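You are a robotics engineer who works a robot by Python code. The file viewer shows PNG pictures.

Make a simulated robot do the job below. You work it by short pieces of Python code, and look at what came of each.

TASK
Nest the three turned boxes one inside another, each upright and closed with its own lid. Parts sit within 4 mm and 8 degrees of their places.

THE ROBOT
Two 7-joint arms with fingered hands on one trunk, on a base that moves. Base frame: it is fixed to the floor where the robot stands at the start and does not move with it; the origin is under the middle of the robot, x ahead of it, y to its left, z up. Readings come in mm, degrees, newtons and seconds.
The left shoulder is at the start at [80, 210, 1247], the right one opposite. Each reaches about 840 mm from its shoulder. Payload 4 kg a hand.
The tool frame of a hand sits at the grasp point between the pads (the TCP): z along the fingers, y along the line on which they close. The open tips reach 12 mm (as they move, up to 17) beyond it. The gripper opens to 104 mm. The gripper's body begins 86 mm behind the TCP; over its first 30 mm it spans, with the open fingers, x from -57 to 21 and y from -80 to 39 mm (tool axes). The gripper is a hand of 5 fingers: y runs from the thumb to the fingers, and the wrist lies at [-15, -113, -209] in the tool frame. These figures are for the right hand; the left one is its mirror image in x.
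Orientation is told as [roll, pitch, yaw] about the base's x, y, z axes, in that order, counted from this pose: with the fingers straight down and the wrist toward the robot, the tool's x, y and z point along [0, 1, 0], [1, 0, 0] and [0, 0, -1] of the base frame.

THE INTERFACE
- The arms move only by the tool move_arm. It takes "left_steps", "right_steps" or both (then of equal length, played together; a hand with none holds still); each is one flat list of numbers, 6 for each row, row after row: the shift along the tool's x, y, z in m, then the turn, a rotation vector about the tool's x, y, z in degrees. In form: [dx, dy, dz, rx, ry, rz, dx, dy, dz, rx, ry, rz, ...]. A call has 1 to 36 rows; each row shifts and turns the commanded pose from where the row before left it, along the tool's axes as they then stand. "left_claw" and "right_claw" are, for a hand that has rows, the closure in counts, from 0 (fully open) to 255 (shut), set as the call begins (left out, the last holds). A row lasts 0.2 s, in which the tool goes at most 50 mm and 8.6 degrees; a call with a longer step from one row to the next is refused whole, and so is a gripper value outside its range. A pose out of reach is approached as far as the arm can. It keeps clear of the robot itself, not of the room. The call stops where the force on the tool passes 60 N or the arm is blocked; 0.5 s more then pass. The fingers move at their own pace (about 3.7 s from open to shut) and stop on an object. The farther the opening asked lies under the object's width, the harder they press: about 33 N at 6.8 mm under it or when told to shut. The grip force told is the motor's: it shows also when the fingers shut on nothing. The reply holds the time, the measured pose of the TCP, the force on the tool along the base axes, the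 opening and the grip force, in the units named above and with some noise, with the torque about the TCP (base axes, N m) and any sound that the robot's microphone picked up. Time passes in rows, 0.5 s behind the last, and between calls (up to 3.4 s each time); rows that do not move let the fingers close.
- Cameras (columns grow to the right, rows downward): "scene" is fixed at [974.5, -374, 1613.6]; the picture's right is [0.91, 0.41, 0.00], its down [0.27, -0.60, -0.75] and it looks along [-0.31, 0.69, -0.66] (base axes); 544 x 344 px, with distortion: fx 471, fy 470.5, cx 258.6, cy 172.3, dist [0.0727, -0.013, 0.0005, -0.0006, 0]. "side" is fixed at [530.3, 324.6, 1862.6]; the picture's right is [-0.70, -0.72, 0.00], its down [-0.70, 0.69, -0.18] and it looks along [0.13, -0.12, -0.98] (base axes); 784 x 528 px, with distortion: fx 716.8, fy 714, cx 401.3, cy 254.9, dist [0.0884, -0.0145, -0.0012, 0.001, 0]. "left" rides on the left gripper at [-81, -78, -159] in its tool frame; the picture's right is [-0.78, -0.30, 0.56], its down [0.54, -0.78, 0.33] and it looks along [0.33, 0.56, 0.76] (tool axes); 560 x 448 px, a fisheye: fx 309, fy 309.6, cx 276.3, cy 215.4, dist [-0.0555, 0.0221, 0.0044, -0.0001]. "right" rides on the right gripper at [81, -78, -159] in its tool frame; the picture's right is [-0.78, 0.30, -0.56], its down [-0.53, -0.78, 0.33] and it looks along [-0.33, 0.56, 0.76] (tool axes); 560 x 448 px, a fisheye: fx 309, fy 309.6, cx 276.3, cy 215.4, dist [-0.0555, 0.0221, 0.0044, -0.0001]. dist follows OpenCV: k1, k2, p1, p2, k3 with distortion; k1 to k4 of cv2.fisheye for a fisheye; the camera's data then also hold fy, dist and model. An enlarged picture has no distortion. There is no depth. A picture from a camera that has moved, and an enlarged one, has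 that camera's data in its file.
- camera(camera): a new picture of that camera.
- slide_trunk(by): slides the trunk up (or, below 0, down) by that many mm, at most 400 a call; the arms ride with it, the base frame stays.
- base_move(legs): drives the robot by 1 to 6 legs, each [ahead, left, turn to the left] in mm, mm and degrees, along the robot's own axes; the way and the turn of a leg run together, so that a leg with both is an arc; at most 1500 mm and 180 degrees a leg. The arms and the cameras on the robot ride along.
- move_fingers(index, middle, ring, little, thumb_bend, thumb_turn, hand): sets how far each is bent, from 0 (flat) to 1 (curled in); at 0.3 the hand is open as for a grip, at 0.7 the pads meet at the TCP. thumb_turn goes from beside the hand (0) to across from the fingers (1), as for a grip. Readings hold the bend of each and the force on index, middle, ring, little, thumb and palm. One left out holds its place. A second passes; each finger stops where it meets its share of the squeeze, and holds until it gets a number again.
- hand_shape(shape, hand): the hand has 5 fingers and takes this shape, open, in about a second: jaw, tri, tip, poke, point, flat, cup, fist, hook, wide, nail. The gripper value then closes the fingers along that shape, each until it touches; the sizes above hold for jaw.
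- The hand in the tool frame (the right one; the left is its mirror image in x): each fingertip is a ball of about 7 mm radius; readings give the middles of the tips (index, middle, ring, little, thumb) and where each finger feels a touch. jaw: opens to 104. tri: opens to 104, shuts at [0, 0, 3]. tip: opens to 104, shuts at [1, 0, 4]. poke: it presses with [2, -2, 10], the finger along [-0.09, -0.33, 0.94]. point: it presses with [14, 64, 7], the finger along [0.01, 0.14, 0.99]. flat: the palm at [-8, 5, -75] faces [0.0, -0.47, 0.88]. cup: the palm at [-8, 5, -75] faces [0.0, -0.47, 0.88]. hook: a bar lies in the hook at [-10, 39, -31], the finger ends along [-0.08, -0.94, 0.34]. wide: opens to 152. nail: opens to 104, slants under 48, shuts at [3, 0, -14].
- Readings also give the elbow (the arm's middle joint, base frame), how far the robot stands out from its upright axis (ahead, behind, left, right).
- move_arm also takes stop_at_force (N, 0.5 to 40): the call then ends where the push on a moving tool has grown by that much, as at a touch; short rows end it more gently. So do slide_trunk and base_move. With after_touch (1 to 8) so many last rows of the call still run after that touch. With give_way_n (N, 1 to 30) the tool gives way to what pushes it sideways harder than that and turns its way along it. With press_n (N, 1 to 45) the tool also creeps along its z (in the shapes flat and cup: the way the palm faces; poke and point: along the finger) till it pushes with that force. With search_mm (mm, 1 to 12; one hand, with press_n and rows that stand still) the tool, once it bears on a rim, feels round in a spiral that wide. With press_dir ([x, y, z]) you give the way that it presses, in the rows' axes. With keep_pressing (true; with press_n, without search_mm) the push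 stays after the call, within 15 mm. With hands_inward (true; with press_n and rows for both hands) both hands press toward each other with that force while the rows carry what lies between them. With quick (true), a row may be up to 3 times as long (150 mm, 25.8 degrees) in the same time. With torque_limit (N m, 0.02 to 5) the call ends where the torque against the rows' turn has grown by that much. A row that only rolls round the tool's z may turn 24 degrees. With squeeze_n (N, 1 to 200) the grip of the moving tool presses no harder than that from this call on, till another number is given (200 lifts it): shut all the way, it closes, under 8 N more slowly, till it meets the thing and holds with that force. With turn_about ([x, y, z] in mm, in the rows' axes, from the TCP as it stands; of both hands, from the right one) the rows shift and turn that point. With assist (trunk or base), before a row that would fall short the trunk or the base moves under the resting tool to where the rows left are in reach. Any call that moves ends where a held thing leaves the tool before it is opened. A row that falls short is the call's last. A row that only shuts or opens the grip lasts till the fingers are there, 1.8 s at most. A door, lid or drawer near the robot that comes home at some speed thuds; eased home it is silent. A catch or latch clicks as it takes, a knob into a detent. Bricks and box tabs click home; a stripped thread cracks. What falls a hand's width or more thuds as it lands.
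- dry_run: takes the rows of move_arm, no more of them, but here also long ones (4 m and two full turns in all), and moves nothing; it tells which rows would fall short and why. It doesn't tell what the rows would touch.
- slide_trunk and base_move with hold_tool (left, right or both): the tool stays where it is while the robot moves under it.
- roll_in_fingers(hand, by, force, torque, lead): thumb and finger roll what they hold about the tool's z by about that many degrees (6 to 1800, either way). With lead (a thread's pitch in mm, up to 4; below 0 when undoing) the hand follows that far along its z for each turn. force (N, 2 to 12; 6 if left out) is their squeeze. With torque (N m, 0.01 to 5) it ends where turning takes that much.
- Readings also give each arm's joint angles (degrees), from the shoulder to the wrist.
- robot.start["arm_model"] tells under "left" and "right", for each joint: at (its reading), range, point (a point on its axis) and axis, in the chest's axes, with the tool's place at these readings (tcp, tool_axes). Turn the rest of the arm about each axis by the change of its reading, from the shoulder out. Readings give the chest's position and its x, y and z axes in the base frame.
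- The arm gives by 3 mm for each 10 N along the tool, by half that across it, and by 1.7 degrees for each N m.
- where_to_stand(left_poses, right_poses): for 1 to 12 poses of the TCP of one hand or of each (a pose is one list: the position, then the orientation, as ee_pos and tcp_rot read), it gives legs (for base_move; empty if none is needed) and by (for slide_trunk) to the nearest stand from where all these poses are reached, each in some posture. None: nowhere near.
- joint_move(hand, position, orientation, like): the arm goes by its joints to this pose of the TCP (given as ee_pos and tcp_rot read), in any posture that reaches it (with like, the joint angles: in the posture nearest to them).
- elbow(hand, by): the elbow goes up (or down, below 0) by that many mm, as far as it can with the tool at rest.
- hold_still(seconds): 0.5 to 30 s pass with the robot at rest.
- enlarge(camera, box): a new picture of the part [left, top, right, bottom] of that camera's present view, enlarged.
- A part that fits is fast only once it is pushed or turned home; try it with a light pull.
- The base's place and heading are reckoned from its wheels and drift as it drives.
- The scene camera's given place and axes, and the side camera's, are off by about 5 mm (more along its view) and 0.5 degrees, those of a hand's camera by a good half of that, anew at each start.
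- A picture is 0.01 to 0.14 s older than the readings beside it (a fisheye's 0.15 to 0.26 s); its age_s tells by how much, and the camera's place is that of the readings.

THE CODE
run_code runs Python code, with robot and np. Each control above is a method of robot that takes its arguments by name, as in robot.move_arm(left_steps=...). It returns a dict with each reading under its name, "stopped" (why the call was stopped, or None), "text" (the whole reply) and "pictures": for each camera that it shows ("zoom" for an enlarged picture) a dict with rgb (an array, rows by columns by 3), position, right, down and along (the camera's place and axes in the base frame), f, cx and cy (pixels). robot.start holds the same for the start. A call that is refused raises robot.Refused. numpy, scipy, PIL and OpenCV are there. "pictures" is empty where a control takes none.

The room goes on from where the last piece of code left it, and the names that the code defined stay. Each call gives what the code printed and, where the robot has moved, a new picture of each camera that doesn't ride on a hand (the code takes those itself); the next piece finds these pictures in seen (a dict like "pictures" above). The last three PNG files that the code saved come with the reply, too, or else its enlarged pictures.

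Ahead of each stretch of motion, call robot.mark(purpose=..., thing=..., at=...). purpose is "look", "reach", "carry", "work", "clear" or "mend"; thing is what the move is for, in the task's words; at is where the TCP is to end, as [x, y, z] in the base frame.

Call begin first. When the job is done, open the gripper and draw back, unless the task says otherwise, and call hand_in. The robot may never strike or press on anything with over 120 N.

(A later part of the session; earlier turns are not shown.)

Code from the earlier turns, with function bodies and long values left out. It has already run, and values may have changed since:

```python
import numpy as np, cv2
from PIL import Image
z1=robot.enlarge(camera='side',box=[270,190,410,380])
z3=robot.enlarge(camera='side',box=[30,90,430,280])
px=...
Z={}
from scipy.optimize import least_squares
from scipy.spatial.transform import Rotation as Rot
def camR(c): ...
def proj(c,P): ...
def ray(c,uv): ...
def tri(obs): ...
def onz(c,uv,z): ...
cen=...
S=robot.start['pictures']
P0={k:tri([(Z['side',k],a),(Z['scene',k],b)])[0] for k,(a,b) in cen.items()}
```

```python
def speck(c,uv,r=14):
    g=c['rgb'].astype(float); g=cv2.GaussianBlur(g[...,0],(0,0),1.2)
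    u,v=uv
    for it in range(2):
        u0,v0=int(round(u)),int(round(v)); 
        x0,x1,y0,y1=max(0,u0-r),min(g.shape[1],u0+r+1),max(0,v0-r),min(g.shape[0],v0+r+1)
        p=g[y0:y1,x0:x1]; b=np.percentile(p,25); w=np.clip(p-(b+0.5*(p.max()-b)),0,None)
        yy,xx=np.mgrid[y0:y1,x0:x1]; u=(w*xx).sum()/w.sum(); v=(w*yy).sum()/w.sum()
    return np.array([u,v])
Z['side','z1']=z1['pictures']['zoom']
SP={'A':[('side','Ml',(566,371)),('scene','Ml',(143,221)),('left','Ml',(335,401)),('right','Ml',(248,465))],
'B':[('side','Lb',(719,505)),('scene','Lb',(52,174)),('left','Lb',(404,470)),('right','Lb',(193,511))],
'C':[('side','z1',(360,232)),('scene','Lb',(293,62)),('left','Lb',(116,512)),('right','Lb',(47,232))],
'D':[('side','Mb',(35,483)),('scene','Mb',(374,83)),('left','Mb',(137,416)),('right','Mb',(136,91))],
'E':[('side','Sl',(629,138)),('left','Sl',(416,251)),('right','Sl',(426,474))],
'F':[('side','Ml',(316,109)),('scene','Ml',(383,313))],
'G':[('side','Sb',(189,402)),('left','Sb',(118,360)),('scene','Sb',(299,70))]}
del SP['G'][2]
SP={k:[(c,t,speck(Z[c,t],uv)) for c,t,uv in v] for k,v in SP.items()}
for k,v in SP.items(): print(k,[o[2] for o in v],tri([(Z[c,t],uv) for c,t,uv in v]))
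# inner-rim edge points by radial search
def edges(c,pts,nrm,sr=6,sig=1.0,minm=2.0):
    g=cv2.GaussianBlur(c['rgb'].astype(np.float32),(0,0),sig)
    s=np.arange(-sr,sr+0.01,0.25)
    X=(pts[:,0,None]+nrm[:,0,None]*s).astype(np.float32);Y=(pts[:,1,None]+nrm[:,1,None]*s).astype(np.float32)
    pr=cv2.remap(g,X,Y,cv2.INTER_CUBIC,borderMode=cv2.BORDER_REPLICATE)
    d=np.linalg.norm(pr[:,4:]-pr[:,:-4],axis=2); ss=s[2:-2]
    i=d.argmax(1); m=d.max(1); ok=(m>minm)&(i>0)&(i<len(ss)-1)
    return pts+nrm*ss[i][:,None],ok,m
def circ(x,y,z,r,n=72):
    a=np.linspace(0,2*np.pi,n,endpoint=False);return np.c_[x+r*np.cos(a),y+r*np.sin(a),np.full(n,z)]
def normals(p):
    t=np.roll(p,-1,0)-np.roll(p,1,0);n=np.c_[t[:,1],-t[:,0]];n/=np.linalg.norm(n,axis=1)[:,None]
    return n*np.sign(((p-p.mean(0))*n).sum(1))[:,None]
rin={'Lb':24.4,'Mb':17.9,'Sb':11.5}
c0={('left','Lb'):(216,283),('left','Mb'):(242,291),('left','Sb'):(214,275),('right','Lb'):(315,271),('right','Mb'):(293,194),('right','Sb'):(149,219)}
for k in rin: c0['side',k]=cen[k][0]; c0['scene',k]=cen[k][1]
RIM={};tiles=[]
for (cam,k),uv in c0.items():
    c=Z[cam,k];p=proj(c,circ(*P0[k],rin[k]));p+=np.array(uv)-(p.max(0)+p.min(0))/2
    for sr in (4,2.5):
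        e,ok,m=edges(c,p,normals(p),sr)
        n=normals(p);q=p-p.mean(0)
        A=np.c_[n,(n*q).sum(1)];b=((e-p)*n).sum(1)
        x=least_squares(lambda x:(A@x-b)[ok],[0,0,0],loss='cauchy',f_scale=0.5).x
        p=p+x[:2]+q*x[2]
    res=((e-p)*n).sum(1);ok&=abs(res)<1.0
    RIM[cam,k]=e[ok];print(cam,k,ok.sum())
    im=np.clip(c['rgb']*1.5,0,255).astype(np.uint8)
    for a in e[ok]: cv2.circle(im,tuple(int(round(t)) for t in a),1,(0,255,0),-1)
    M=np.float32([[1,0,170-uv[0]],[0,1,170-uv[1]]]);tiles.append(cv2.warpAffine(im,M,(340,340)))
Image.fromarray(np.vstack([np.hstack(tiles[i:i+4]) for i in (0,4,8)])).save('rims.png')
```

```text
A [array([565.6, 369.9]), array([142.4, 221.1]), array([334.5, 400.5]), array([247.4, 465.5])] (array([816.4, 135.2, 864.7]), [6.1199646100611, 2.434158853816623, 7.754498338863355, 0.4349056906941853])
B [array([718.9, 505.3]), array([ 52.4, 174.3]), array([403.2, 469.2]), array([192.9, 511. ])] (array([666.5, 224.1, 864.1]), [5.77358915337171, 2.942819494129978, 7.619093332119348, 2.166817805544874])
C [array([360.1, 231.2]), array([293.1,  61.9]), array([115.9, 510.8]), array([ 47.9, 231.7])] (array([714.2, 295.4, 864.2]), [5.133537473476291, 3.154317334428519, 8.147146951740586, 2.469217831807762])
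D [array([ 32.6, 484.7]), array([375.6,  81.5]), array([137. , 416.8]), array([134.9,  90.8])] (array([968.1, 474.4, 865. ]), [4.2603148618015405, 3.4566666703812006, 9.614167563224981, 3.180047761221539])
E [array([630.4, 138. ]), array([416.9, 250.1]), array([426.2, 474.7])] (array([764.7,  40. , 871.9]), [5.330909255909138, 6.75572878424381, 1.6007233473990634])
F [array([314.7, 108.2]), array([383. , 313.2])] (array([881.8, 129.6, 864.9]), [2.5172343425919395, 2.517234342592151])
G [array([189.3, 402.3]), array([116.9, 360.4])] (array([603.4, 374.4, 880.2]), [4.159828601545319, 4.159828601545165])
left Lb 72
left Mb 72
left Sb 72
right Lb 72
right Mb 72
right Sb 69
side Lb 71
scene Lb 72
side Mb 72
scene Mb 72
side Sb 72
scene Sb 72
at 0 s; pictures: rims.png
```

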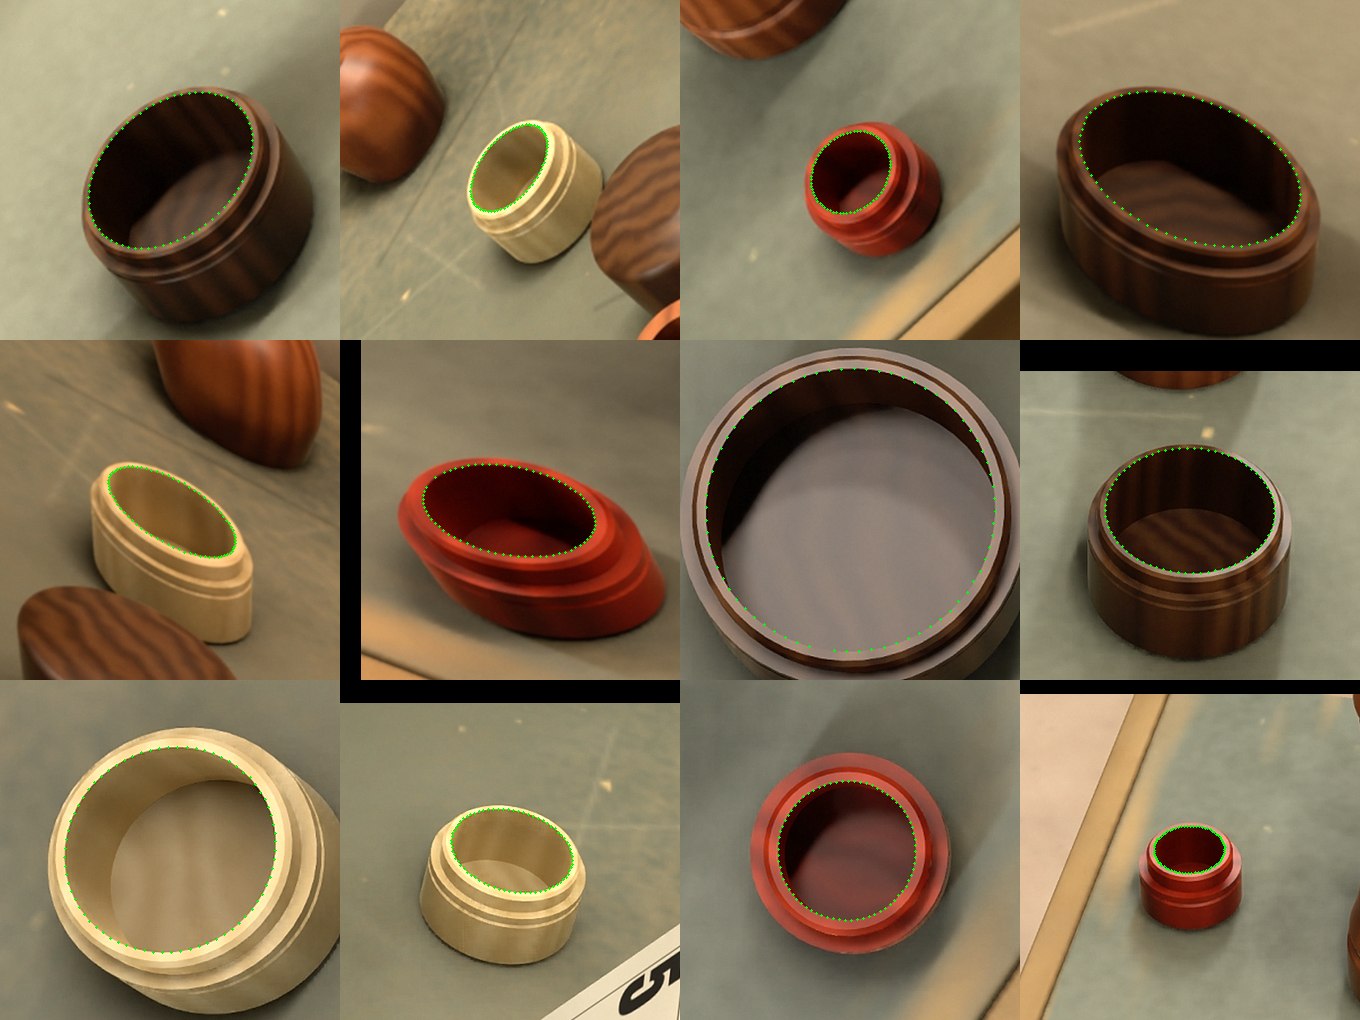

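```python
CAMS=['side','scene','left','right']
def corr(c,d):
    R=camR(c);c2=dict(c);c2['position']=np.array(c['position'])+d[:3]@R
    R2=Rot.from_rotvec(np.radians(d[3:6])).as_matrix()@R
    c2['right'],c2['down'],c2['along']=R2;return c2
def circres(c,e,x,y,z,r):
    Q=onz(c,e,z);v=Q[:,:2]-[x,y];v/=np.linalg.norm(v,axis=1)[:,None]
    C=np.c_[np.array([x,y])+r*v,np.full(len(v),z)];p=proj(c,C)
    t=proj(c,C+np.c_[-v[:,1],v[:,0],0*v[:,0]]*0.1)-p;t/=np.linalg.norm(t,axis=1)[:,None]
    return (e-p)[:,0]*t[:,1]-(e-p)[:,1]*t[:,0]
sk=list(SP);bk=list(rin)
def unpack(x):
    D={c:x[6*i:6*i+6] for i,c in enumerate(CAMS)};zt=x[24]
    sp={k:np.r_[x[25+2*i:27+2*i],zt] for i,k in enumerate(sk)};o=25+2*len(sk)
    b={k:x[o+4*i:o+4*i+4] for i,k in enumerate(bk)};return D,zt,sp,b
def f(x):
    D,zt,sp,b=unpack(x);r=[]
    for c in CAMS:
        s=np.array([3,3,6,.3,.3,.3]) if c in('side','scene') else np.array([2,2,3,.25,.25,.25])
        r.append(D[c]/s)
    for k in sk:
        for c,t,uv in SP[k]: r.append((proj(corr(Z[c,t],D[c]),sp[k])[0]-uv)/0.6)
    for (c,k),e in RIM.items(): r.append(circres(corr(Z[c,k],D[c]),e,*b[k])/3)
    return np.concatenate(r)
x0=np.r_[np.zeros(24),863,np.concatenate([onz(Z[SP[k][0][:2]],SP[k][0][2],863)[0,:2] for k in sk]),np.concatenate([np.r_[P0[k],rin[k]] for k in bk])]
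sol=least_squares(f,x0);D,ZT,sp,B=unpack(sol.x)
np.set_printoptions(precision=2,suppress=True)
print(D,ZT,sp,B,sol.cost);print(sol.fun[:24]);print(sol.fun[24:70])
for c in ('left','right'): print([ (Z[c,k]['position'].tolist(),Z[c,k]['along'].tolist()) for k in ('Lb','Sl')])
```

```text
{'side': array([-2.7 ,  0.36,  0.42,  0.13,  0.42,  0.13]), 'scene': array([-0.41,  1.13, -2.58, -0.34, -0.26, -0.06]), 'left': array([ 2.61, -0.85,  2.15,  0.01, -0.11, -0.1 ]), 'right': array([-0.53, -0.72, -6.54, -0.05, -0.04,  0.23])} 862.6038167532552 {'A': array([818.75, 139.49, 862.6 ]), 'B': array([667.96, 228.72, 862.6 ]), 'C': array([715.93, 300.49, 862.6 ]), 'D': array([972.08, 481.23, 862.6 ]), 'E': array([771.39,  41.7 , 862.6 ]), 'F': array([885.61, 138.03, 862.6 ]), 'G': array([611.32, 380.35, 862.6 ])} {'Lb': array([733.86, 241.53, 894.58,  24.37]), 'Mb': array([951.04, 409.69, 889.65,  17.89]), 'Sb': array([602.87, 339.89, 883.44,  11.4 ])} 10.749344661921949
[-0.9   0.12  0.07  0.43  1.4   0.43 -0.14  0.38 -0.43 -1.14 -0.86 -0.21  1.3  -0.43  0.72  0.03 -0.44 -0.41 -0.26 -0.36 -2.18 -0.21 -0.16  0.93]
[-0.07  0.11 -0.    0.04  0.2   0.02  0.09 -0.12 -0.04  0.15  0.03  0.03 -0.03 -0.16  0.05  0.11  0.62  0.16  0.2   0.09 -0.09 -0.11 -0.07 -0.12  0.    0.26
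  0.17 -0.25  0.   -0.11  0.31  0.21  0.17 -0.12 -0.11  0.2   0.02 -0.12 -0.08 -0.   -0.11  0.07  0.05  0.05 -0.08 -0.11]
[([309.4, 225.9, 1334.3], [0.5566, 0.3342, -0.7606]), ([309.4, 225.9, 1334.3], [0.5566, 0.3342, -0.7606])]
[([436.6, 35.9, 1293.2], [0.5546, -0.3341, -0.7621]), ([436.6, 35.9, 1293.2], [0.5546, -0.3341, -0.7621])]
at 0 s; pictures: none, as the robot has not moved
```

```python
from scipy.spatial import ConvexHull
ZC={k:corr(v,D[k[0]]) for k,v in Z.items()}
def lidprof(R,h1,h2): return [(R,0),(R,h1-1.0),(R-0.9,h1+0.2),(0.55*R,h2)]
def solid(prof,p,ax=(0,0),n=180):
    P=np.vstack([circ(0,0,h,r,n) for r,h in prof]);return Rot.from_rotvec(np.radians([ax[0],ax[1],0])).apply(P)+p
ANG=np.linspace(0,2*np.pi,90,endpoint=False)
def sil(c,P,step=5):
    p=proj(c,P);h=ConvexHull(p);v=p[h.vertices];v=np.vstack([v,v[:1]])
    s=np.r_[0,np.cumsum(np.linalg.norm(np.diff(v,axis=0),axis=1))];t=np.arange(0,s[-1],step)
    q=np.c_[np.interp(t,s,v[:,0]),np.interp(t,s,v[:,1])];return q,normals(q)
def silres(c,P,e):
    h=ConvexHull(proj(c,P));return (e@h.equations[:,:2].T+h.equations[:,2]).max(1)
LID={};tiles=[]
for k,(R,h1,h2) in {'Ll':(29.2,41,45),'Ml':(22.8,32,36),'Sl':(16.3,22,26)}.items():
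    P,_=tri([(ZC['side',k],cen[k][0]),(ZC['scene',k],cen[k][1])])
    x=np.array([P[0],P[1],R,h1,h2])
    mk=lambda x:solid(lidprof(*x[2:]),[x[0],x[1],ZT])
    for sr in (10,6,3):
        E={}
        for c in CAMS:
            q,n=sil(ZC[c,k],mk(x));e,ok,m=edges(ZC[c,k],q,n,sr);E[c]=e[ok]
        x=least_squares(lambda x:np.concatenate([silres(ZC[c,k],mk(x),E[c]) for c in CAMS]),x,loss='cauchy',f_scale=0.7,diff_step=1e-5).x
    LID[k]=x;print(k,x,P)
    for c in CAMS:
        im=np.clip(ZC[c,k]['rgb']*1.4,0,255).astype(np.uint8);q,n=sil(ZC[c,k],mk(x),8)
        for a in q: cv2.circle(im,tuple(int(round(t)) for t in a),1,(0,255,0),-1)
        uv=q.mean(0);tiles.append(cv2.warpAffine(im,np.float32([[1,0,int(210-uv[0])],[0,1,int(210-uv[1])]]),(420,420)))
Image.fromarray(np.vstack([np.hstack(tiles[i:i+4]) for i in (0,4,8)])).save('lids.png')
# base profiles: edge strength map over (r,h)
from scipy.ndimage import maximum_filter
for k in bk:
    x,y,z,r=B[k];rs=np.arange(r-1,r+6.5,0.1);hs=np.arange(-1,z-ZT+2,0.2);M=np.zeros((len(hs),len(rs)))
    for c in CAMS:
        g=cv2.GaussianBlur(np.log(ZC[c,k]['rgb'].astype(np.float32)+20),(0,0),0.8)
        G=np.sqrt((cv2.Sobel(g,cv2.CV_32F,1,0)**2+cv2.Sobel(g,cv2.CV_32F,0,1)**2).sum(2));G=np.sqrt(G)
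        a=ANG;RR,HH,AA=np.meshgrid(rs,hs,a);P=np.c_[(x+RR*np.cos(AA)).ravel(),(y+RR*np.sin(AA)).ravel(),ZT+HH.ravel()]
        p=proj(ZC[c,k],P).astype(np.float32).reshape(len(hs),-1,2)
        M+=cv2.remap(G,p[...,0],p[...,1],cv2.INTER_LINEAR).reshape(len(hs),len(rs),-1).mean(2)
    pk=np.argwhere(M==maximum_filter(M,7));pk=sorted(pk,key=lambda t:-M[t[0],t[1]])[:10]
    print(k,[(round(rs[j],1),round(hs[i],1),round(M[i,j],2)) for i,j in pk])
```

```text
Ll [861.89 358.06  29.29  42.    45.  ] [862.12 357.53 908.33]
Ml [848.25 151.13  22.86  31.29  36.  ] [848.07 151.31 898.5 ]
Sl [780.64  91.21  16.36  22.52  26.  ] [780.93  91.23 888.31]
Lb [(np.float64(24.4), np.float64(32.0), np.float64(7.83)), (np.float64(26.0), np.float64(32.0), np.float64(6.08)), (np.float64(29.5), np.float64(26.0), np.float64(5.56)), (np.float64(26.1), np.float64(30.0), np.float64(5.37)), (np.float64(26.9), np.float64(31.0), np.float64(5.37)), (np.float64(27.2), np.float64(28.6), np.float64(4.49)), (np.float64(25.2), np.float64(28.6), np.float64(4.41)), (np.float64(27.1), np.float64(26.6), np.float64(4.39)), (np.float64(27.7), np.float64(27.4), np.float64(4.31)), (np.float64(26.1), np.float64(33.8), np.float64(4.12))]
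Mb [(np.float64(17.9), np.float64(27.0), np.float64(6.84)), (np.float64(23.0), np.float64(21.0), np.float64(4.93)), (np.float64(20.5), np.float64(26.2), np.float64(4.73)), (np.float64(23.0), np.float64(1.6), np.float64(4.2)), (np.float64(19.5), np.float64(27.2), np.float64(3.91)), (np.float64(22.4), np.float64(22.8), np.float64(3.77)), (np.float64(20.4), np.float64(21.2), np.float64(3.54)), (np.float64(23.1), np.float64(18.6), np.float64(3.46)), (np.float64(23.7), np.float64(19.0), np.float64(3.42)), (np.float64(23.6), np.float64(23.0), np.float64(3.4))]
Sb [(np.float64(11.4), np.float64(20.8), np.float64(8.33)), (np.float64(13.0), np.float64(18.6), np.float64(5.54)), (np.float64(13.0), np.float64(20.8), np.float64(5.44)), (np.float64(13.9), np.float64(19.8), np.float64(4.96)), (np.float64(16.5), np.float64(14.8), np.float64(4.73)), (np.float64(14.0), np.float64(15.0), np.float64(4.25)), (np.float64(14.0), np.float64(17.4), np.float64(4.25)), (np.float64(12.9), np.float64(22.6), np.float64(4.24)), (np.float64(15.7), np.float64(-1.0), np.float64(3.94)), (np.float64(12.4), np.float64(8.2), np.float64(3.94))]
at 0 s; pictures: lids.png
```

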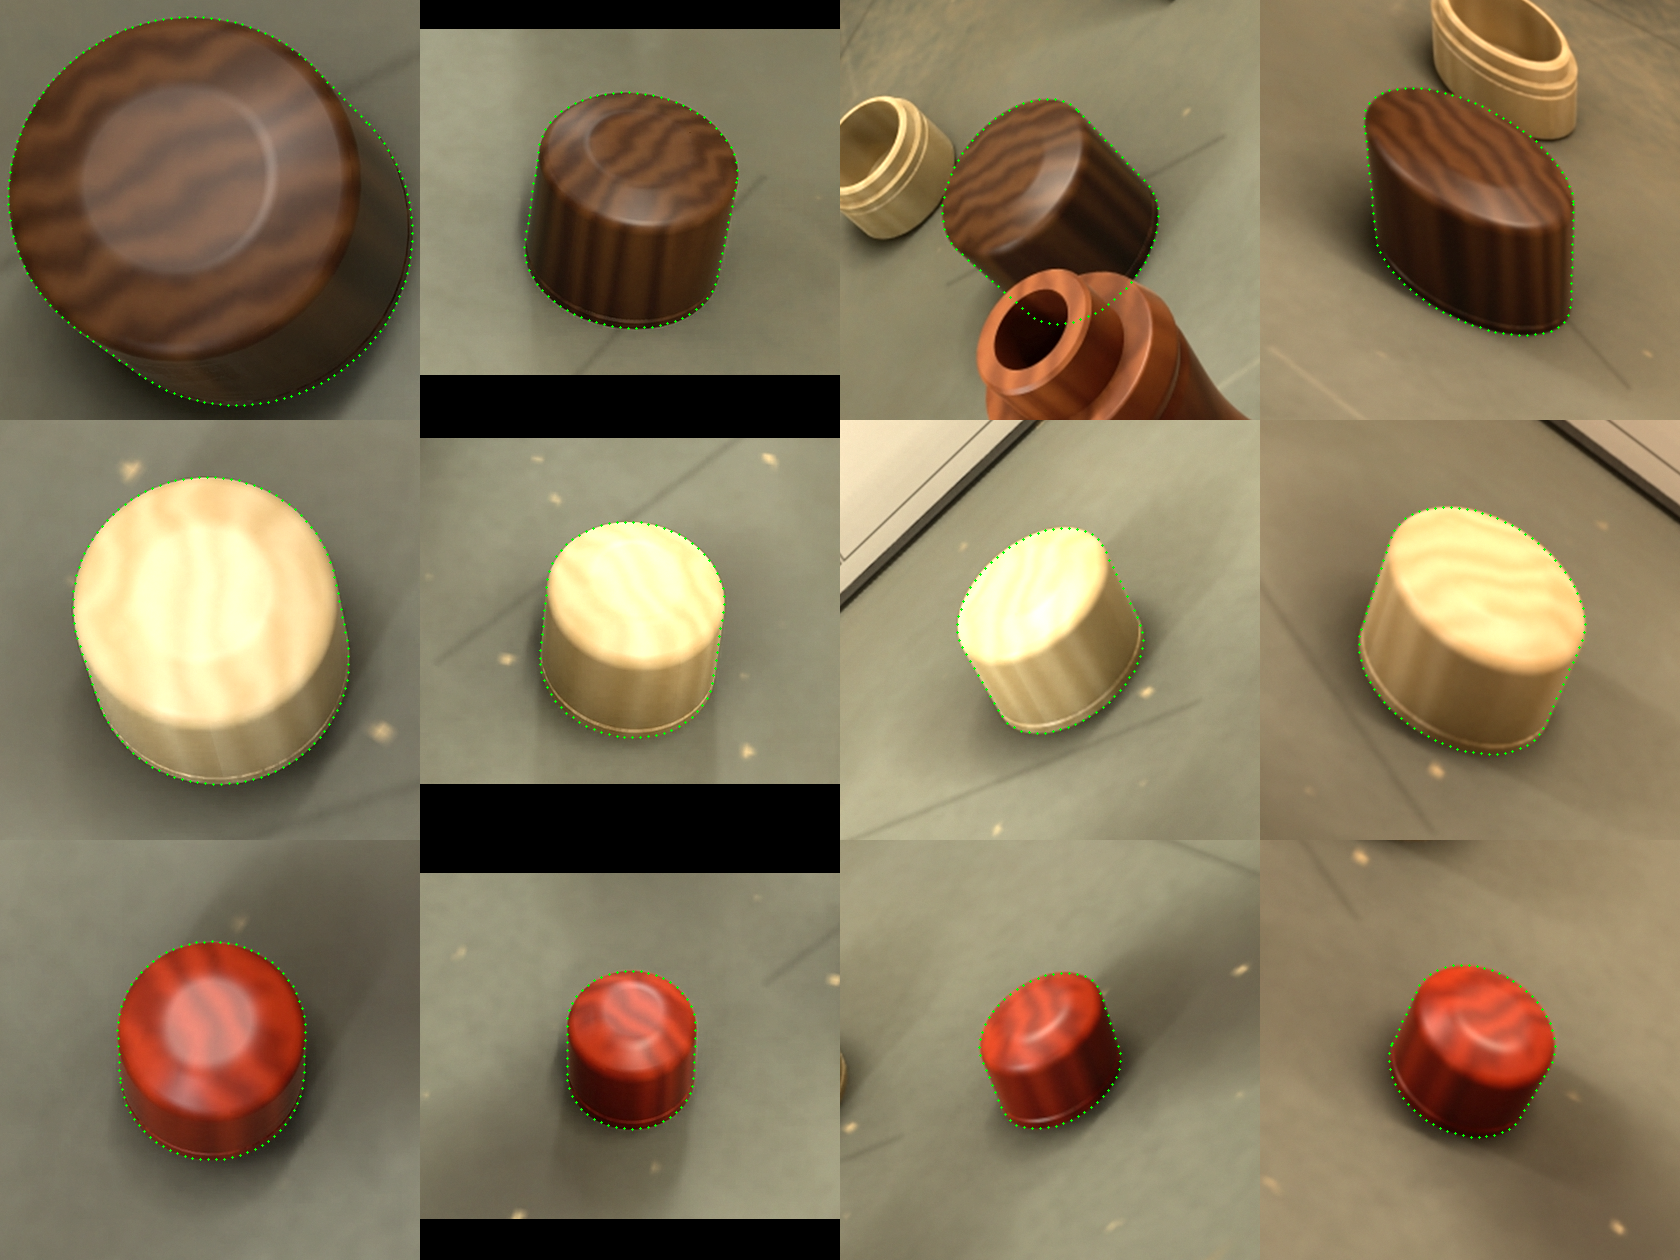

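```python
SC={c:corr(S[c],D[c]) for c in CAMS}
# floors
for k in bk:
    x,y,z,r=B[k];out=[]
    for c in ('side','scene'):
        g=cv2.GaussianBlur(np.log(ZC[c,k]['rgb'].astype(np.float32)+10),(0,0),0.8)
        G=np.sqrt((cv2.Sobel(g,cv2.CV_32F,1,0)**2+cv2.Sobel(g,cv2.CV_32F,0,1)**2).sum(2))
        v=np.array([x,y])-SC[c]['position'][:2];a=np.arctan2(v[1],v[0])+np.linspace(-.5,.5,40)
        hs=np.arange(0,9,0.2);sc=[]
        for h in hs:
            p=proj(ZC[c,k],np.c_[x+r*np.cos(a),y+r*np.sin(a),0*a+ZT+h]).astype(np.float32)
            sc.append(cv2.remap(G,p[None,:,0],p[None,:,1],cv2.INTER_LINEAR).mean())
        out.append(hs[np.argmax(sc)])
    print(k,'floor',out)
print('table corners',onz(SC['side'],[(344,437),(638,0),(8,205),(125,60)],ZT))
print('poster foot',onz(SC['side'],[(230,161),(381,0),(132,79)],ZT))
print('mill top',tri([(ZC['side','z1'],(303,290)),(ZC['left','Ll'],(257,447))]))
Z['side','z3']=z3['pictures']['zoom'];ZC['side','z3']=corr(Z['side','z3'],D['side'])
print('mill head',tri([(ZC['side','z3'],(72,238)),(ZC['left','Mb'],(52,183))]))
print('poster top corner',tri([(SC['scene'],(494,166)),(SC['left'],(203,14))]))
for c in CAMS:
    Image.fromarray(S[c]['rgb']).resize((S[c]['rgb'].shape[1]*2,S[c]['rgb'].shape[0]*2),Image.LANCZOS).save(f'big_{c}.png')
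```

```text
Lb floor [np.float64(6.4), np.float64(6.0)]
Mb floor [np.float64(5.2), np.float64(5.0)]
Sb floor [np.float64(5.0), np.float64(0.2)]
table corners [[ 537.67  438.36  862.6 ]
 [ 695.99 -308.22  862.6 ]
 [1100.04  556.07  862.6 ]
 [1154.42  296.96  862.6 ]]
poster foot [[ 935.15  290.07  862.6 ]
 [ 963.68  -39.31  862.6 ]
 [1125.44  308.97  862.6 ]]
mill top (array([ 689.15,  339.69, 1000.45]), [0.1955675212245048, 0.19556752122456678])
mill head (array([1056.59,  459.22,  908.64]), [0.2683765896349184, 0.2683765896349065])
poster top corner (array([1082.86,  302.9 , 1129.71]), [0.5981227548724073, 0.59812275487225])
at 0 s; pictures: big_scene.png, big_left.png, big_right.png
```

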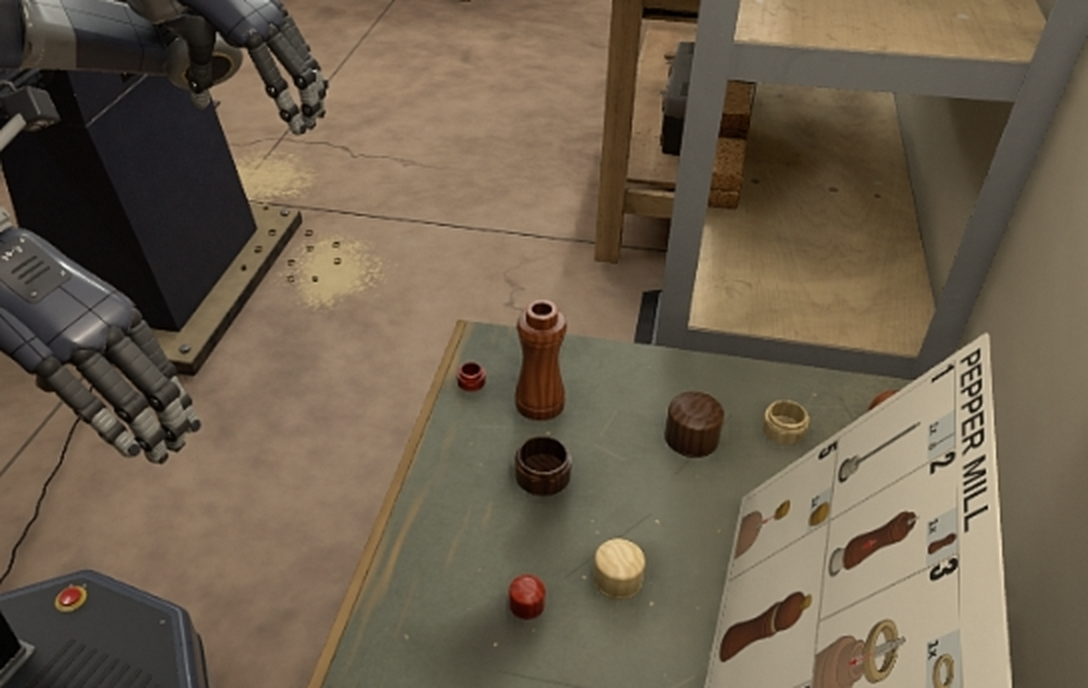

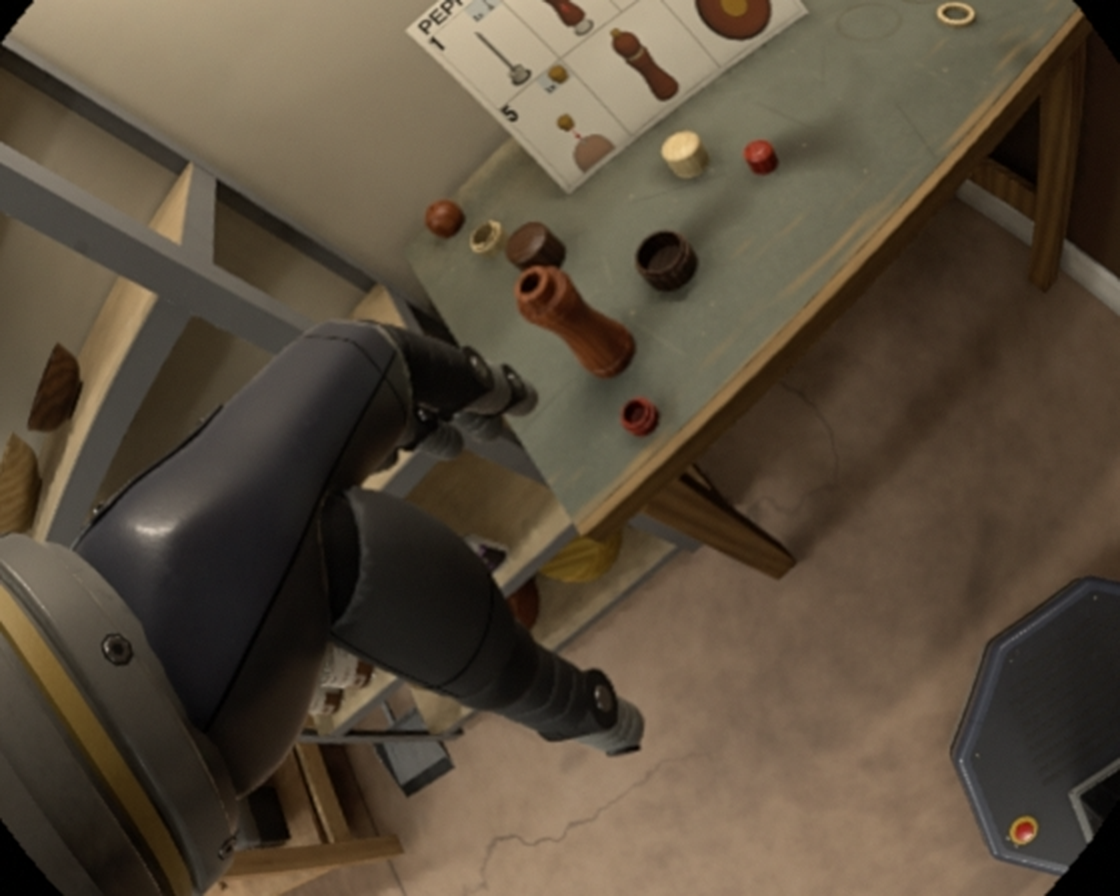

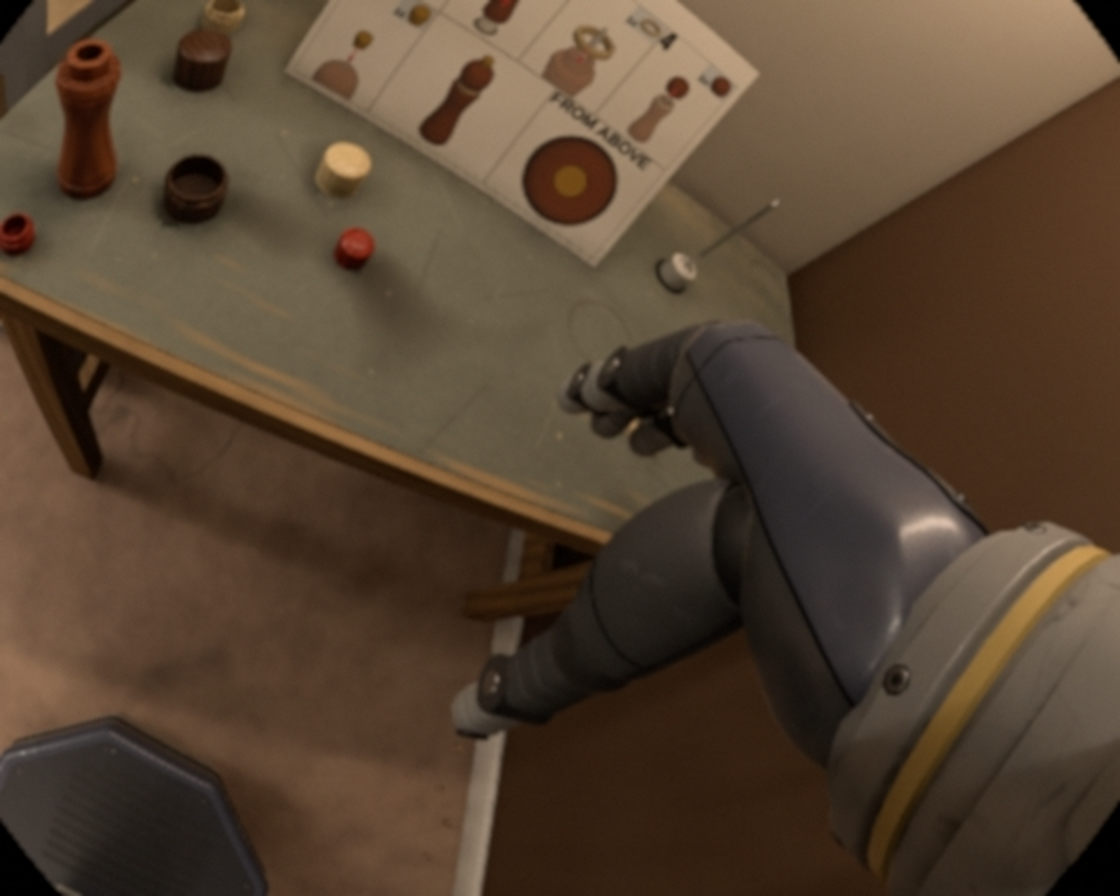

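```python
print('leg foot',onz(SC['left'],[(390,289),(398,280)],0),onz(SC['right'],[(47,239)],0))
print('leg2 foot',onz(SC['left'],[(522,146)],0),onz(SC['right'],[(233,305)],0))
print('wall right',onz(SC['right'],[(235,400),(250,310)],0))
print('base button',tri([(SC['left'],(511,415)),(SC['scene'],(36,299))]))
zb=tri([(SC['left'],(511,415)),(SC['scene'],(36,299))])[0][2]-20
print('base corners',onz(SC['side'],[(560,402),(625,339),(722,341),(562,497)],zb))
print('shelf post foot',onz(SC['left'],[(346,276)],0))
# post: vertical line; bearings from two cameras
def vline(obs):
    A=[];b=[]
    for c,uv in obs:
        d=ray(c,uv)[0];n=np.array([-d[1],d[0]]);n/=np.linalg.norm(n);A.append(n);b.append(n@c['position'][:2])
    return np.linalg.lstsq(np.array(A),np.array(b),rcond=None)[0]
print('post',vline([(SC['scene'],(346,90)),(SC['left'],(50,120)),(SC['side'],(50,368))]))
AM=robot.start['arm_model']
R0=np.array([[0,1,0],[1,0,0],[0,0,-1.]]).T
def Rof(rpy): return Rot.from_euler('xyz',rpy,degrees=True).as_matrix()@R0
def fk(h,q):
    m=AM[h];R=np.eye(3);t=np.zeros(3);pts=[]
    for i in range(7):
        p=np.array(m['point'][i]);a=np.array(m['axis'][i]);a/=np.linalg.norm(a);pts.append(R@p+t)
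        Ri=Rot.from_rotvec(a*np.radians(q[i]-m['at'][i])).as_matrix();t=R@(p-Ri@p)+t;R=R@Ri
    return R@np.array(m['tcp'])+t,R@np.array(m['tool_axes']).T,np.array(pts)
def ik(h,p,R,stand,q0=None,w=0.02):
    Rb=Rot.from_euler('z',stand[2],degrees=True).as_matrix();c=np.array([stand[0],stand[1],1247+stand[3]])
    pc=Rb.T@(np.array(p)-c);Rc=Rb.T@R;rg=np.array(AM[h]['range']);mid=rg.mean(1);half=(rg[:,1]-rg[:,0])/2
    q0=np.clip(AM[h]['at'] if q0 is None else q0,rg[:,0]+1,rg[:,1]-1)
    def f(q):
        P,Q,_=fk(h,q);return np.r_[P-pc,200*Rot.from_matrix(Q@Rc.T).as_rotvec(),2*((q-mid)/half)**6]
    s=least_squares(f,q0,bounds=(rg[:,0],rg[:,1]),max_nfev=60)
    pts=fk(h,s.x)[2]@Rb.T+c
    return s.x,np.linalg.norm(s.fun[:6]),pts
T={'Sl':[781,91,881],'Sb':[603,340,896],'Mb':[951,410,901],'Ml':[848,151,885],'Lb':[734,242,915],'Ll':[862,358,892]}
print(robot.where_to_stand(left_poses=[T[k]+[0,0,y] for k,y in zip(T,[0,55,15,0,0,0])])['text'])
for stand in ([300,60,10,0],[320,100,10,-50]):
  print(stand)
  for k in T:
    for yaw in (-40,0,30,55):
        q,e,pts=ik('left',T[k],Rof([0,0,yaw]),stand);print(' ',k,yaw,q.round(0),round(e,1),'elbow',pts[3].round(0))
```

```text
leg foot [[606.65 426.2    0.  ]
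 [623.77 376.49   0.  ]] [[622.24 381.79   0.  ]]
leg2 foot [[ 802.82 -490.43    0.  ]] [[ 816.07 -489.96    0.  ]]
wall right [[ 392.16 -670.9     0.  ]
 [ 833.58 -580.91    0.  ]]
base button (array([-74.46, 182.56, 253.16]), [0.33224457534624274, 0.33224457534627494])
base corners [[ 265.04  113.34  233.16]
 [ 260.96  -90.94  233.16]
 [ 112.79 -239.49  233.16]
 [ 125.76  255.62  233.16]]
shelf post foot [[767.01 585.63   0.  ]]
post [779.89 568.47]
legs: [[300.0, 150.0, 0.0]]
by: 0.0
[300, 60, 10, 0]
  Sl -40 [ 20.  45. -75.  86.  39. -61.   8.] 0.0 elbow [ 513.  400. 1034.]
  Sl 0 [ 11.  57. -90.  88.  22. -76.  72.] 0.0 elbow [ 567.  389. 1085.]
  Sl 30 [  -3.   75. -105.   79.   42.  -86.  113.] 0.0 elbow [ 626.  332. 1174.]
  Sl 55 [ -14.   80. -110.   66.   60.  -92.  132.] 0.0 elbow [ 637.  278. 1202.]
  Sb -40 [-65. -13.  86. 118.  47. -96. -54.] 0.2 elbow [285. 325. 956.]
  Sb 0 [ 46. -17. -24. 129.  13. -83. -32.] 0.0 elbow [275. 198. 965.]
  Sb 30 [  77.   63. -126.  131.    9.  -83.   90.] 0.0 elbow [ 339.  551. 1121.]
  Sb 55 [  83.   31. -119.  126.  -10. -107.   82.] 0.0 elbow [315. 440. 995.]
  Mb -40 [ 16.  72. -43.  13.  75. -64. -68.] 0.1 elbow [ 585.  415. 1140.]
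  Mb 0 [ 24.  59. -50.  46.  42. -55.  -1.] 0.0 elbow [ 538.  433. 1083.]
  Mb 30 [ 22.  61. -61.  48.  25. -62.  45.] 0.0 elbow [ 552.  429. 1097.]
  Mb 55 [ 13.  67. -68.  38.  24. -72.  74.] 0.0 elbow [ 584.  405. 1126.]
  Ml -40 [ 20.  51. -68.  73.  52. -59.  -8.] 0.0 elbow [ 529.  409. 1053.]
  Ml 0 [ 16.  54. -78.  79.  24. -69.  53.] 0.0 elbow [ 548.  400. 1068.]
  Ml 30 [  5.  69. -95.  72.  34. -81.  96.] 0.0 elbow [ 607.  371. 1145.]
  Ml 55 [ -6.  62. -77.  58.  25. -97. 107.] 0.0 elbow [ 602.  315. 1105.]
  Lb -40 [ 55.  45. -82. 103.  54. -68. -11.] 0.0 elbow [ 413.  479. 1036.]
  Lb 0 [ 49.  52. -95. 111.  24. -75.  52.] 0.0 elbow [ 444.  493. 1065.]
  Lb 30 [  30.   78. -109.  107.   36.  -86.  108.] 0.0 elbow [ 554.  482. 1190.]
  Lb 55 [ -23.   21.   -9.   99.  -34. -107.   64.] 0.1 elbow [427. 262. 960.]
  Ll -40 [ 40.  58. -68.  61.  75. -62. -41.] 0.0 elbow [ 487.  482. 1083.]
  Ll 0 [ 41.  50. -68.  77.  35. -62.  17.] 0.0 elbow [ 467.  464. 1048.]
  Ll 30 [ 34.  51. -71.  78.  17. -75.  57.] 0.0 elbow [ 493.  451. 1055.]
  Ll 55 [ 25.  56. -73.  70.  16. -88.  84.] 0.0 elbow [ 532.  435. 1077.]
[320, 100, 10, -50]
  Sl -40 [ 15.  57. -81.  92.  43. -64.  24.] 0.0 elbow [ 579.  443. 1034.]
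  Sl 0 [  3.  75. -98.  92.  38. -79.  87.] 0.0 elbow [ 639.  403. 1124.]
  Sl 30 [ -11.   87. -108.   81.   56.  -88.  119.] 0.0 elbow [ 660.  331. 1187.]
  Sl 55 [ -20.   89. -113.   68.   72.  -95.  136.] 0.0 elbow [ 658.  282. 1202.]
  Sb -40 [-73. -26.  83. 130.  55. -93. -34.] 0.0 elbow [282. 429. 929.]
  Sb 0 [ 45. -19. -34. 141.   5. -92. -24.] 0.0 elbow [287. 234. 918.]
  Sb 30 [  52.   82. -123.  140.   25.  -93.  117.] 0.0 elbow [ 484.  590. 1166.]
  Sb 55 [  32.   91. -121.  134.   51. -100.  153.] 0.0 elbow [ 571.  532. 1215.]
  Mb -40 [ 27.  71. -64.  40.  85. -64. -48.] 0.0 elbow [ 574.  502. 1093.]
  Mb 0 [ 29.  63. -61.  61.  44. -63.  12.] 0.0 elbow [ 552.  498. 1051.]
  Mb 30 [ 26.  71. -77.  61.  36. -70.  58.] 0.0 elbow [ 576.  500. 1095.]
  Mb 55 [ 16.  72. -74.  52.  30. -83.  80.] 0.0 elbow [ 605.  461. 1099.]
  Ml -40 [ 19.  60. -76.  81.  54. -61.   7.] 0.0 elbow [ 577.  460. 1045.]
  Ml 0 [ 12.  67. -86.  84.  33. -75.  66.] 0.0 elbow [ 608.  438. 1078.]
  Ml 30 [  0.  72. -89.  76.  36. -91.  97.] 0.0 elbow [ 638.  389. 1108.]
  Ml 55 [ -10.   83. -102.   62.   58.  -95.  121.] 0.1 elbow [ 658.  336. 1166.]
  Lb -40 [ 49.  58. -85. 111.  57. -68.   7.] 0.0 elbow [ 472.  546. 1037.]
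  Lb 0 [  37.   77. -100.  117.   38.  -77.   77.] 0.0 elbow [ 544.  547. 1133.]
  Lb 30 [  20.   91. -108.  112.   50.  -89.  118.] 0.0 elbow [ 609.  486. 1208.]
  Lb 55 [   9.   98. -113.  102.   69.  -94.  141.] 0.0 elbow [ 634.  430. 1249.]
  Ll -40 [ 42.  62. -72.  75.  74. -64. -27.] 0.0 elbow [ 504.  537. 1050.]
  Ll 0 [ 42.  58. -76.  88.  39. -68.  30.] 0.0 elbow [ 500.  528. 1034.]
  Ll 30 [ 33.  58. -76.  87.  23. -85.  66.] 0.0 elbow [ 533.  505. 1037.]
  Ll 55 [ 23.  63. -77.  79.  24. -99.  91.] 0.1 elbow [ 571.  481. 1059.]
at 0 s; pictures: scene, side
```

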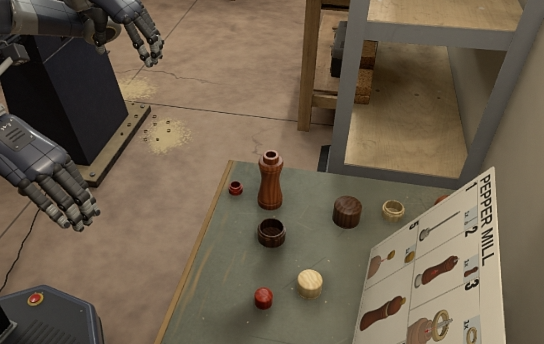

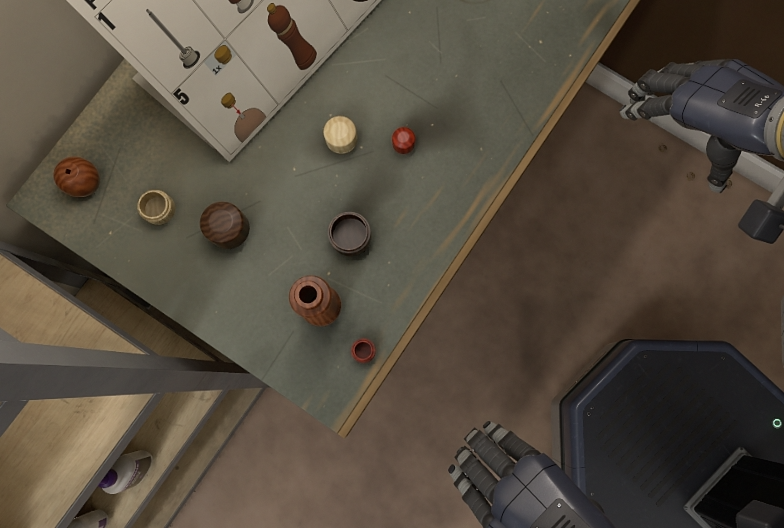

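```python
def rows_from(poses,p,R):
    out=[]
    for P,Q in poses:
        out+=list(R.T@(np.array(P)-p)/1000)+list(np.degrees(Rot.from_matrix(R.T@Q).as_rotvec()));p=np.array(P,float);R=Q
    return [float(a) for a in out]
st=robot.start
for stand in ([270,0],[290,20],[300,-20]):
    o=np.array([stand[0],stand[1],0.])
    seq=[([388+stand[0],307+stand[1],1175],0),([781,91,940],15),([781,91,881],15),([781,91,930],15),([600,230,930],50),([603,340,930],60),([603,340,896],60),([603,340,1060],55),([850,400,1060],20),([951,410,901],20),([951,410,980],20),([848,151,980],0),([848,151,885],0),([848,151,980],0),([734,242,980],0),([734,242,915],0)]
    L=rows_from([(np.array(p)-o,Rof([0,0,y])) for p,y in seq],np.array(st['left_ee_pos']),Rof(st['left_tcp_rot']))
    Rr=rows_from([([390,-330,1150],Rof([0,0,0]))]*len(seq),np.array(st['right_ee_pos']),Rof(st['right_tcp_rot']))
    print(stand,robot.dry_run(left_steps=L,right_steps=Rr)['text'])
    q=None
    for p,y in seq:
        q,e,pts=ik('left',p,Rof([0,0,y]),[stand[0]+3,stand[1]+3,0,0],q);print('  ',p,y,q.round(0),round(e,1),pts[3].round(0))
```

```text
[270, 0] every row is in reach
left fingertips at the last pose, as now bent (base frame): [[520.0, 235.0, 913.0], [521.0, 252.0, 912.0], [522.0, 269.0, 916.0], [519.0, 284.0, 935.0], [403.0, 241.0, 914.0]]
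right fingertips at the last pose, as now bent (base frame): [[446.0, -325.0, 1147.0], [447.0, -342.0, 1146.0], [447.0, -359.0, 1150.0], [445.0, -374.0, 1169.0], [329.0, -331.0, 1148.0]]
   [658, 307, 1175] 0 [ 86.  92. -55. 121.  88. -90.  35.] 0.0 [ 357.  512. 1245.]
   [781, 91, 940] 15 [  28.   80. -102.   99.   40.  -81.   95.] 0.0 [ 603.  366. 1199.]
   [781, 91, 881] 15 [ 30.  62. -99.  94.  25. -81.  88.] 0.0 [ 573.  361. 1112.]
   [781, 91, 930] 15 [  28.   77. -102.   98.   38.  -81.   95.] 0.0 [ 601.  365. 1186.]
   [600, 230, 930] 50 [  44.   86. -123.  132.   43.  -99.  146.] 0.0 [ 553.  433. 1241.]
   [603, 340, 930] 60 [  76.   84. -121.  130.   33.  -91.  125.] 0.0 [ 406.  506. 1229.]
   [603, 340, 896] 60 [  79.   75. -125.  126.   24.  -92.  121.] 0.0 [ 388.  502. 1180.]
   [603, 340, 1060] 55 [ 84. 104. -88. 137.  66. -93. 109.] 0.0 [ 362.  503. 1319.]
   [850, 400, 1060] 20 [ 64.  84. -79.  83.  59. -71.  40.] 0.0 [ 465.  487. 1213.]
   [951, 410, 901] 20 [ 42.  66. -70.  46.  43. -52.  26.] 0.0 [ 539.  405. 1118.]
   [951, 410, 980] 20 [ 43.  72. -66.  52.  46. -62.  26.] 0.0 [ 543.  418. 1146.]
   [848, 151, 980] 0 [ 39.  75. -88.  91.  45. -70.  56.] 0.0 [ 561.  411. 1170.]
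   [848, 151, 885] 0 [ 39.  54. -83.  85.  27. -66.  48.] 0.0 [ 525.  380. 1070.]
   [848, 151, 980] 0 [ 39.  68. -80.  91.  40. -75.  50.] 0.0 [ 554.  399. 1132.]
   [734, 242, 980] 0 [ 70.  73. -94. 117.  45. -70.  51.] 0.0 [ 430.  487. 1159.]
   [734, 242, 915] 0 [ 74.  54. -97. 112.  31. -69.  41.] 0.0 [ 397.  451. 1073.]
[290, 20] every row is in reach
left fingertips at the last pose, as now bent (base frame): [[500.0, 215.0, 913.0], [501.0, 232.0, 912.0], [502.0, 249.0, 916.0], [499.0, 264.0, 935.0], [383.0, 221.0, 914.0]]
right fingertips at the last pose, as now bent (base frame): [[446.0, -325.0, 1147.0], [447.0, -342.0, 1146.0], [447.0, -359.0, 1150.0], [445.0, -374.0, 1169.0], [329.0, -331.0, 1148.0]]
   [678, 327, 1175] 0 [ 86.  92. -55. 121.  88. -90.  35.] 0.0 [ 377.  532. 1245.]
   [781, 91, 940] 15 [  24.   82. -105.  101.   42.  -83.  102.] 0.0 [ 635.  368. 1211.]
   [781, 91, 881] 15 [  26.   65. -102.   96.   27.  -83.   95.] 0.0 [ 609.  369. 1126.]
   [781, 91, 930] 15 [  24.   80. -105.  101.   40.  -83.  101.] 0.0 [ 633.  369. 1199.]
   [600, 230, 930] 50 [  37.   86. -125.  134.   46. -103.  155.] 0.0 [ 601.  424. 1238.]
   [603, 340, 930] 60 [  73.   84. -124.  134.   33.  -95.  132.] 0.0 [ 443.  522. 1228.]
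   [603, 340, 896] 60 [  77.   73. -128.  130.   22.  -96.  127.] 0.0 [ 419.  519. 1174.]
   [603, 340, 1060] 55 [ 81. 106. -87. 142.  69. -96. 116.] 0.0 [ 395.  520. 1329.]
   [850, 400, 1060] 20 [ 66.  85. -81.  90.  59. -73.  45.] 0.0 [ 475.  511. 1218.]
   [951, 410, 901] 20 [ 46.  63. -73.  55.  40. -56.  32.] 0.0 [ 543.  435. 1109.]
   [951, 410, 980] 20 [ 47.  71. -70.  61.  45. -65.  32.] 0.0 [ 549.  450. 1144.]
   [848, 151, 980] 0 [ 38.  77. -90.  95.  45. -72.  62.] 0.0 [ 587.  428. 1179.]
   [848, 151, 885] 0 [ 39.  51. -83.  89.  23. -70.  50.] 0.0 [ 538.  390. 1055.]
   [848, 151, 980] 0 [ 37.  65. -79.  95.  36. -79.  53.] 0.0 [ 574.  410. 1119.]
   [734, 242, 980] 0 [ 69.  74. -96. 121.  43. -71.  57.] 0.0 [ 456.  508. 1168.]
   [734, 242, 915] 0 [  74.   56. -102.  117.   28.  -70.   48.] 0.0 [ 420.  477. 1082.]
[300, -20] every row is in reach
left fingertips at the last pose, as now bent (base frame): [[490.0, 255.0, 913.0], [491.0, 272.0, 912.0], [492.0, 289.0, 916.0], [489.0, 304.0, 935.0], [373.0, 261.0, 914.0]]
right fingertips at the last pose, as now bent (base frame): [[446.0, -325.0, 1147.0], [447.0, -342.0, 1146.0], [447.0, -359.0, 1150.0], [445.0, -374.0, 1169.0], [329.0, -331.0, 1148.0]]
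   [688, 287, 1175] 0 [ 86.  92. -55. 121.  88. -90.  35.] 0.0 [ 387.  492. 1245.]
   [781, 91, 940] 15 [  33.   80. -105.  107.   39.  -82.   98.] 0.0 [ 619.  368. 1202.]
   [781, 91, 881] 15 [  36.   60. -102.  102.   22.  -83.   89.] 0.0 [ 580.  363. 1104.]
   [781, 91, 930] 15 [  33.   77. -105.  106.   36.  -82.   97.] 0.0 [ 616.  368. 1188.]
   [600, 230, 930] 50 [  52.   84. -128.  138.   35. -101.  145.] 0.0 [ 550.  438. 1227.]
   [603, 340, 930] 60 [  85.   87. -125.  134.   29.  -87.  123.] 0.0 [ 389.  492. 1243.]
   [603, 340, 896] 60 [  87.   79. -131.  130.   20.  -86.  122.] 0.0 [ 381.  489. 1204.]
   [603, 340, 1060] 55 [ 96. 100. -86. 141.  64. -92. 102.] 0.1 [ 332.  483. 1301.]
   [850, 400, 1060] 20 [ 70.  82. -78.  88.  60. -72.  38.] 0.0 [ 463.  477. 1204.]
   [951, 410, 901] 20 [ 49.  62. -69.  54.  41. -55.  25.] 0.0 [ 539.  402. 1103.]
   [951, 410, 980] 20 [ 50.  69. -65.  59.  44. -65.  25.] 0.0 [ 545.  414. 1132.]
   [848, 151, 980] 0 [ 46.  75. -90.  99.  45. -71.  57.] 0.0 [ 566.  414. 1170.]
   [848, 151, 885] 0 [ 48.  52. -87.  92.  26. -67.  47.] 0.0 [ 525.  379. 1063.]
   [848, 151, 980] 0 [ 46.  72. -87.  99.  43. -72.  55.] 0.0 [ 564.  411. 1157.]
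   [734, 242, 980] 0 [ 78.  79. -99. 122.  47. -64.  52.] 0.0 [ 423.  484. 1193.]
   [734, 242, 915] 0 [  79.   70. -109.  117.   34.  -58.   53.] 0.0 [ 414.  473. 1150.]
at 0 s; pictures: scene, side
```

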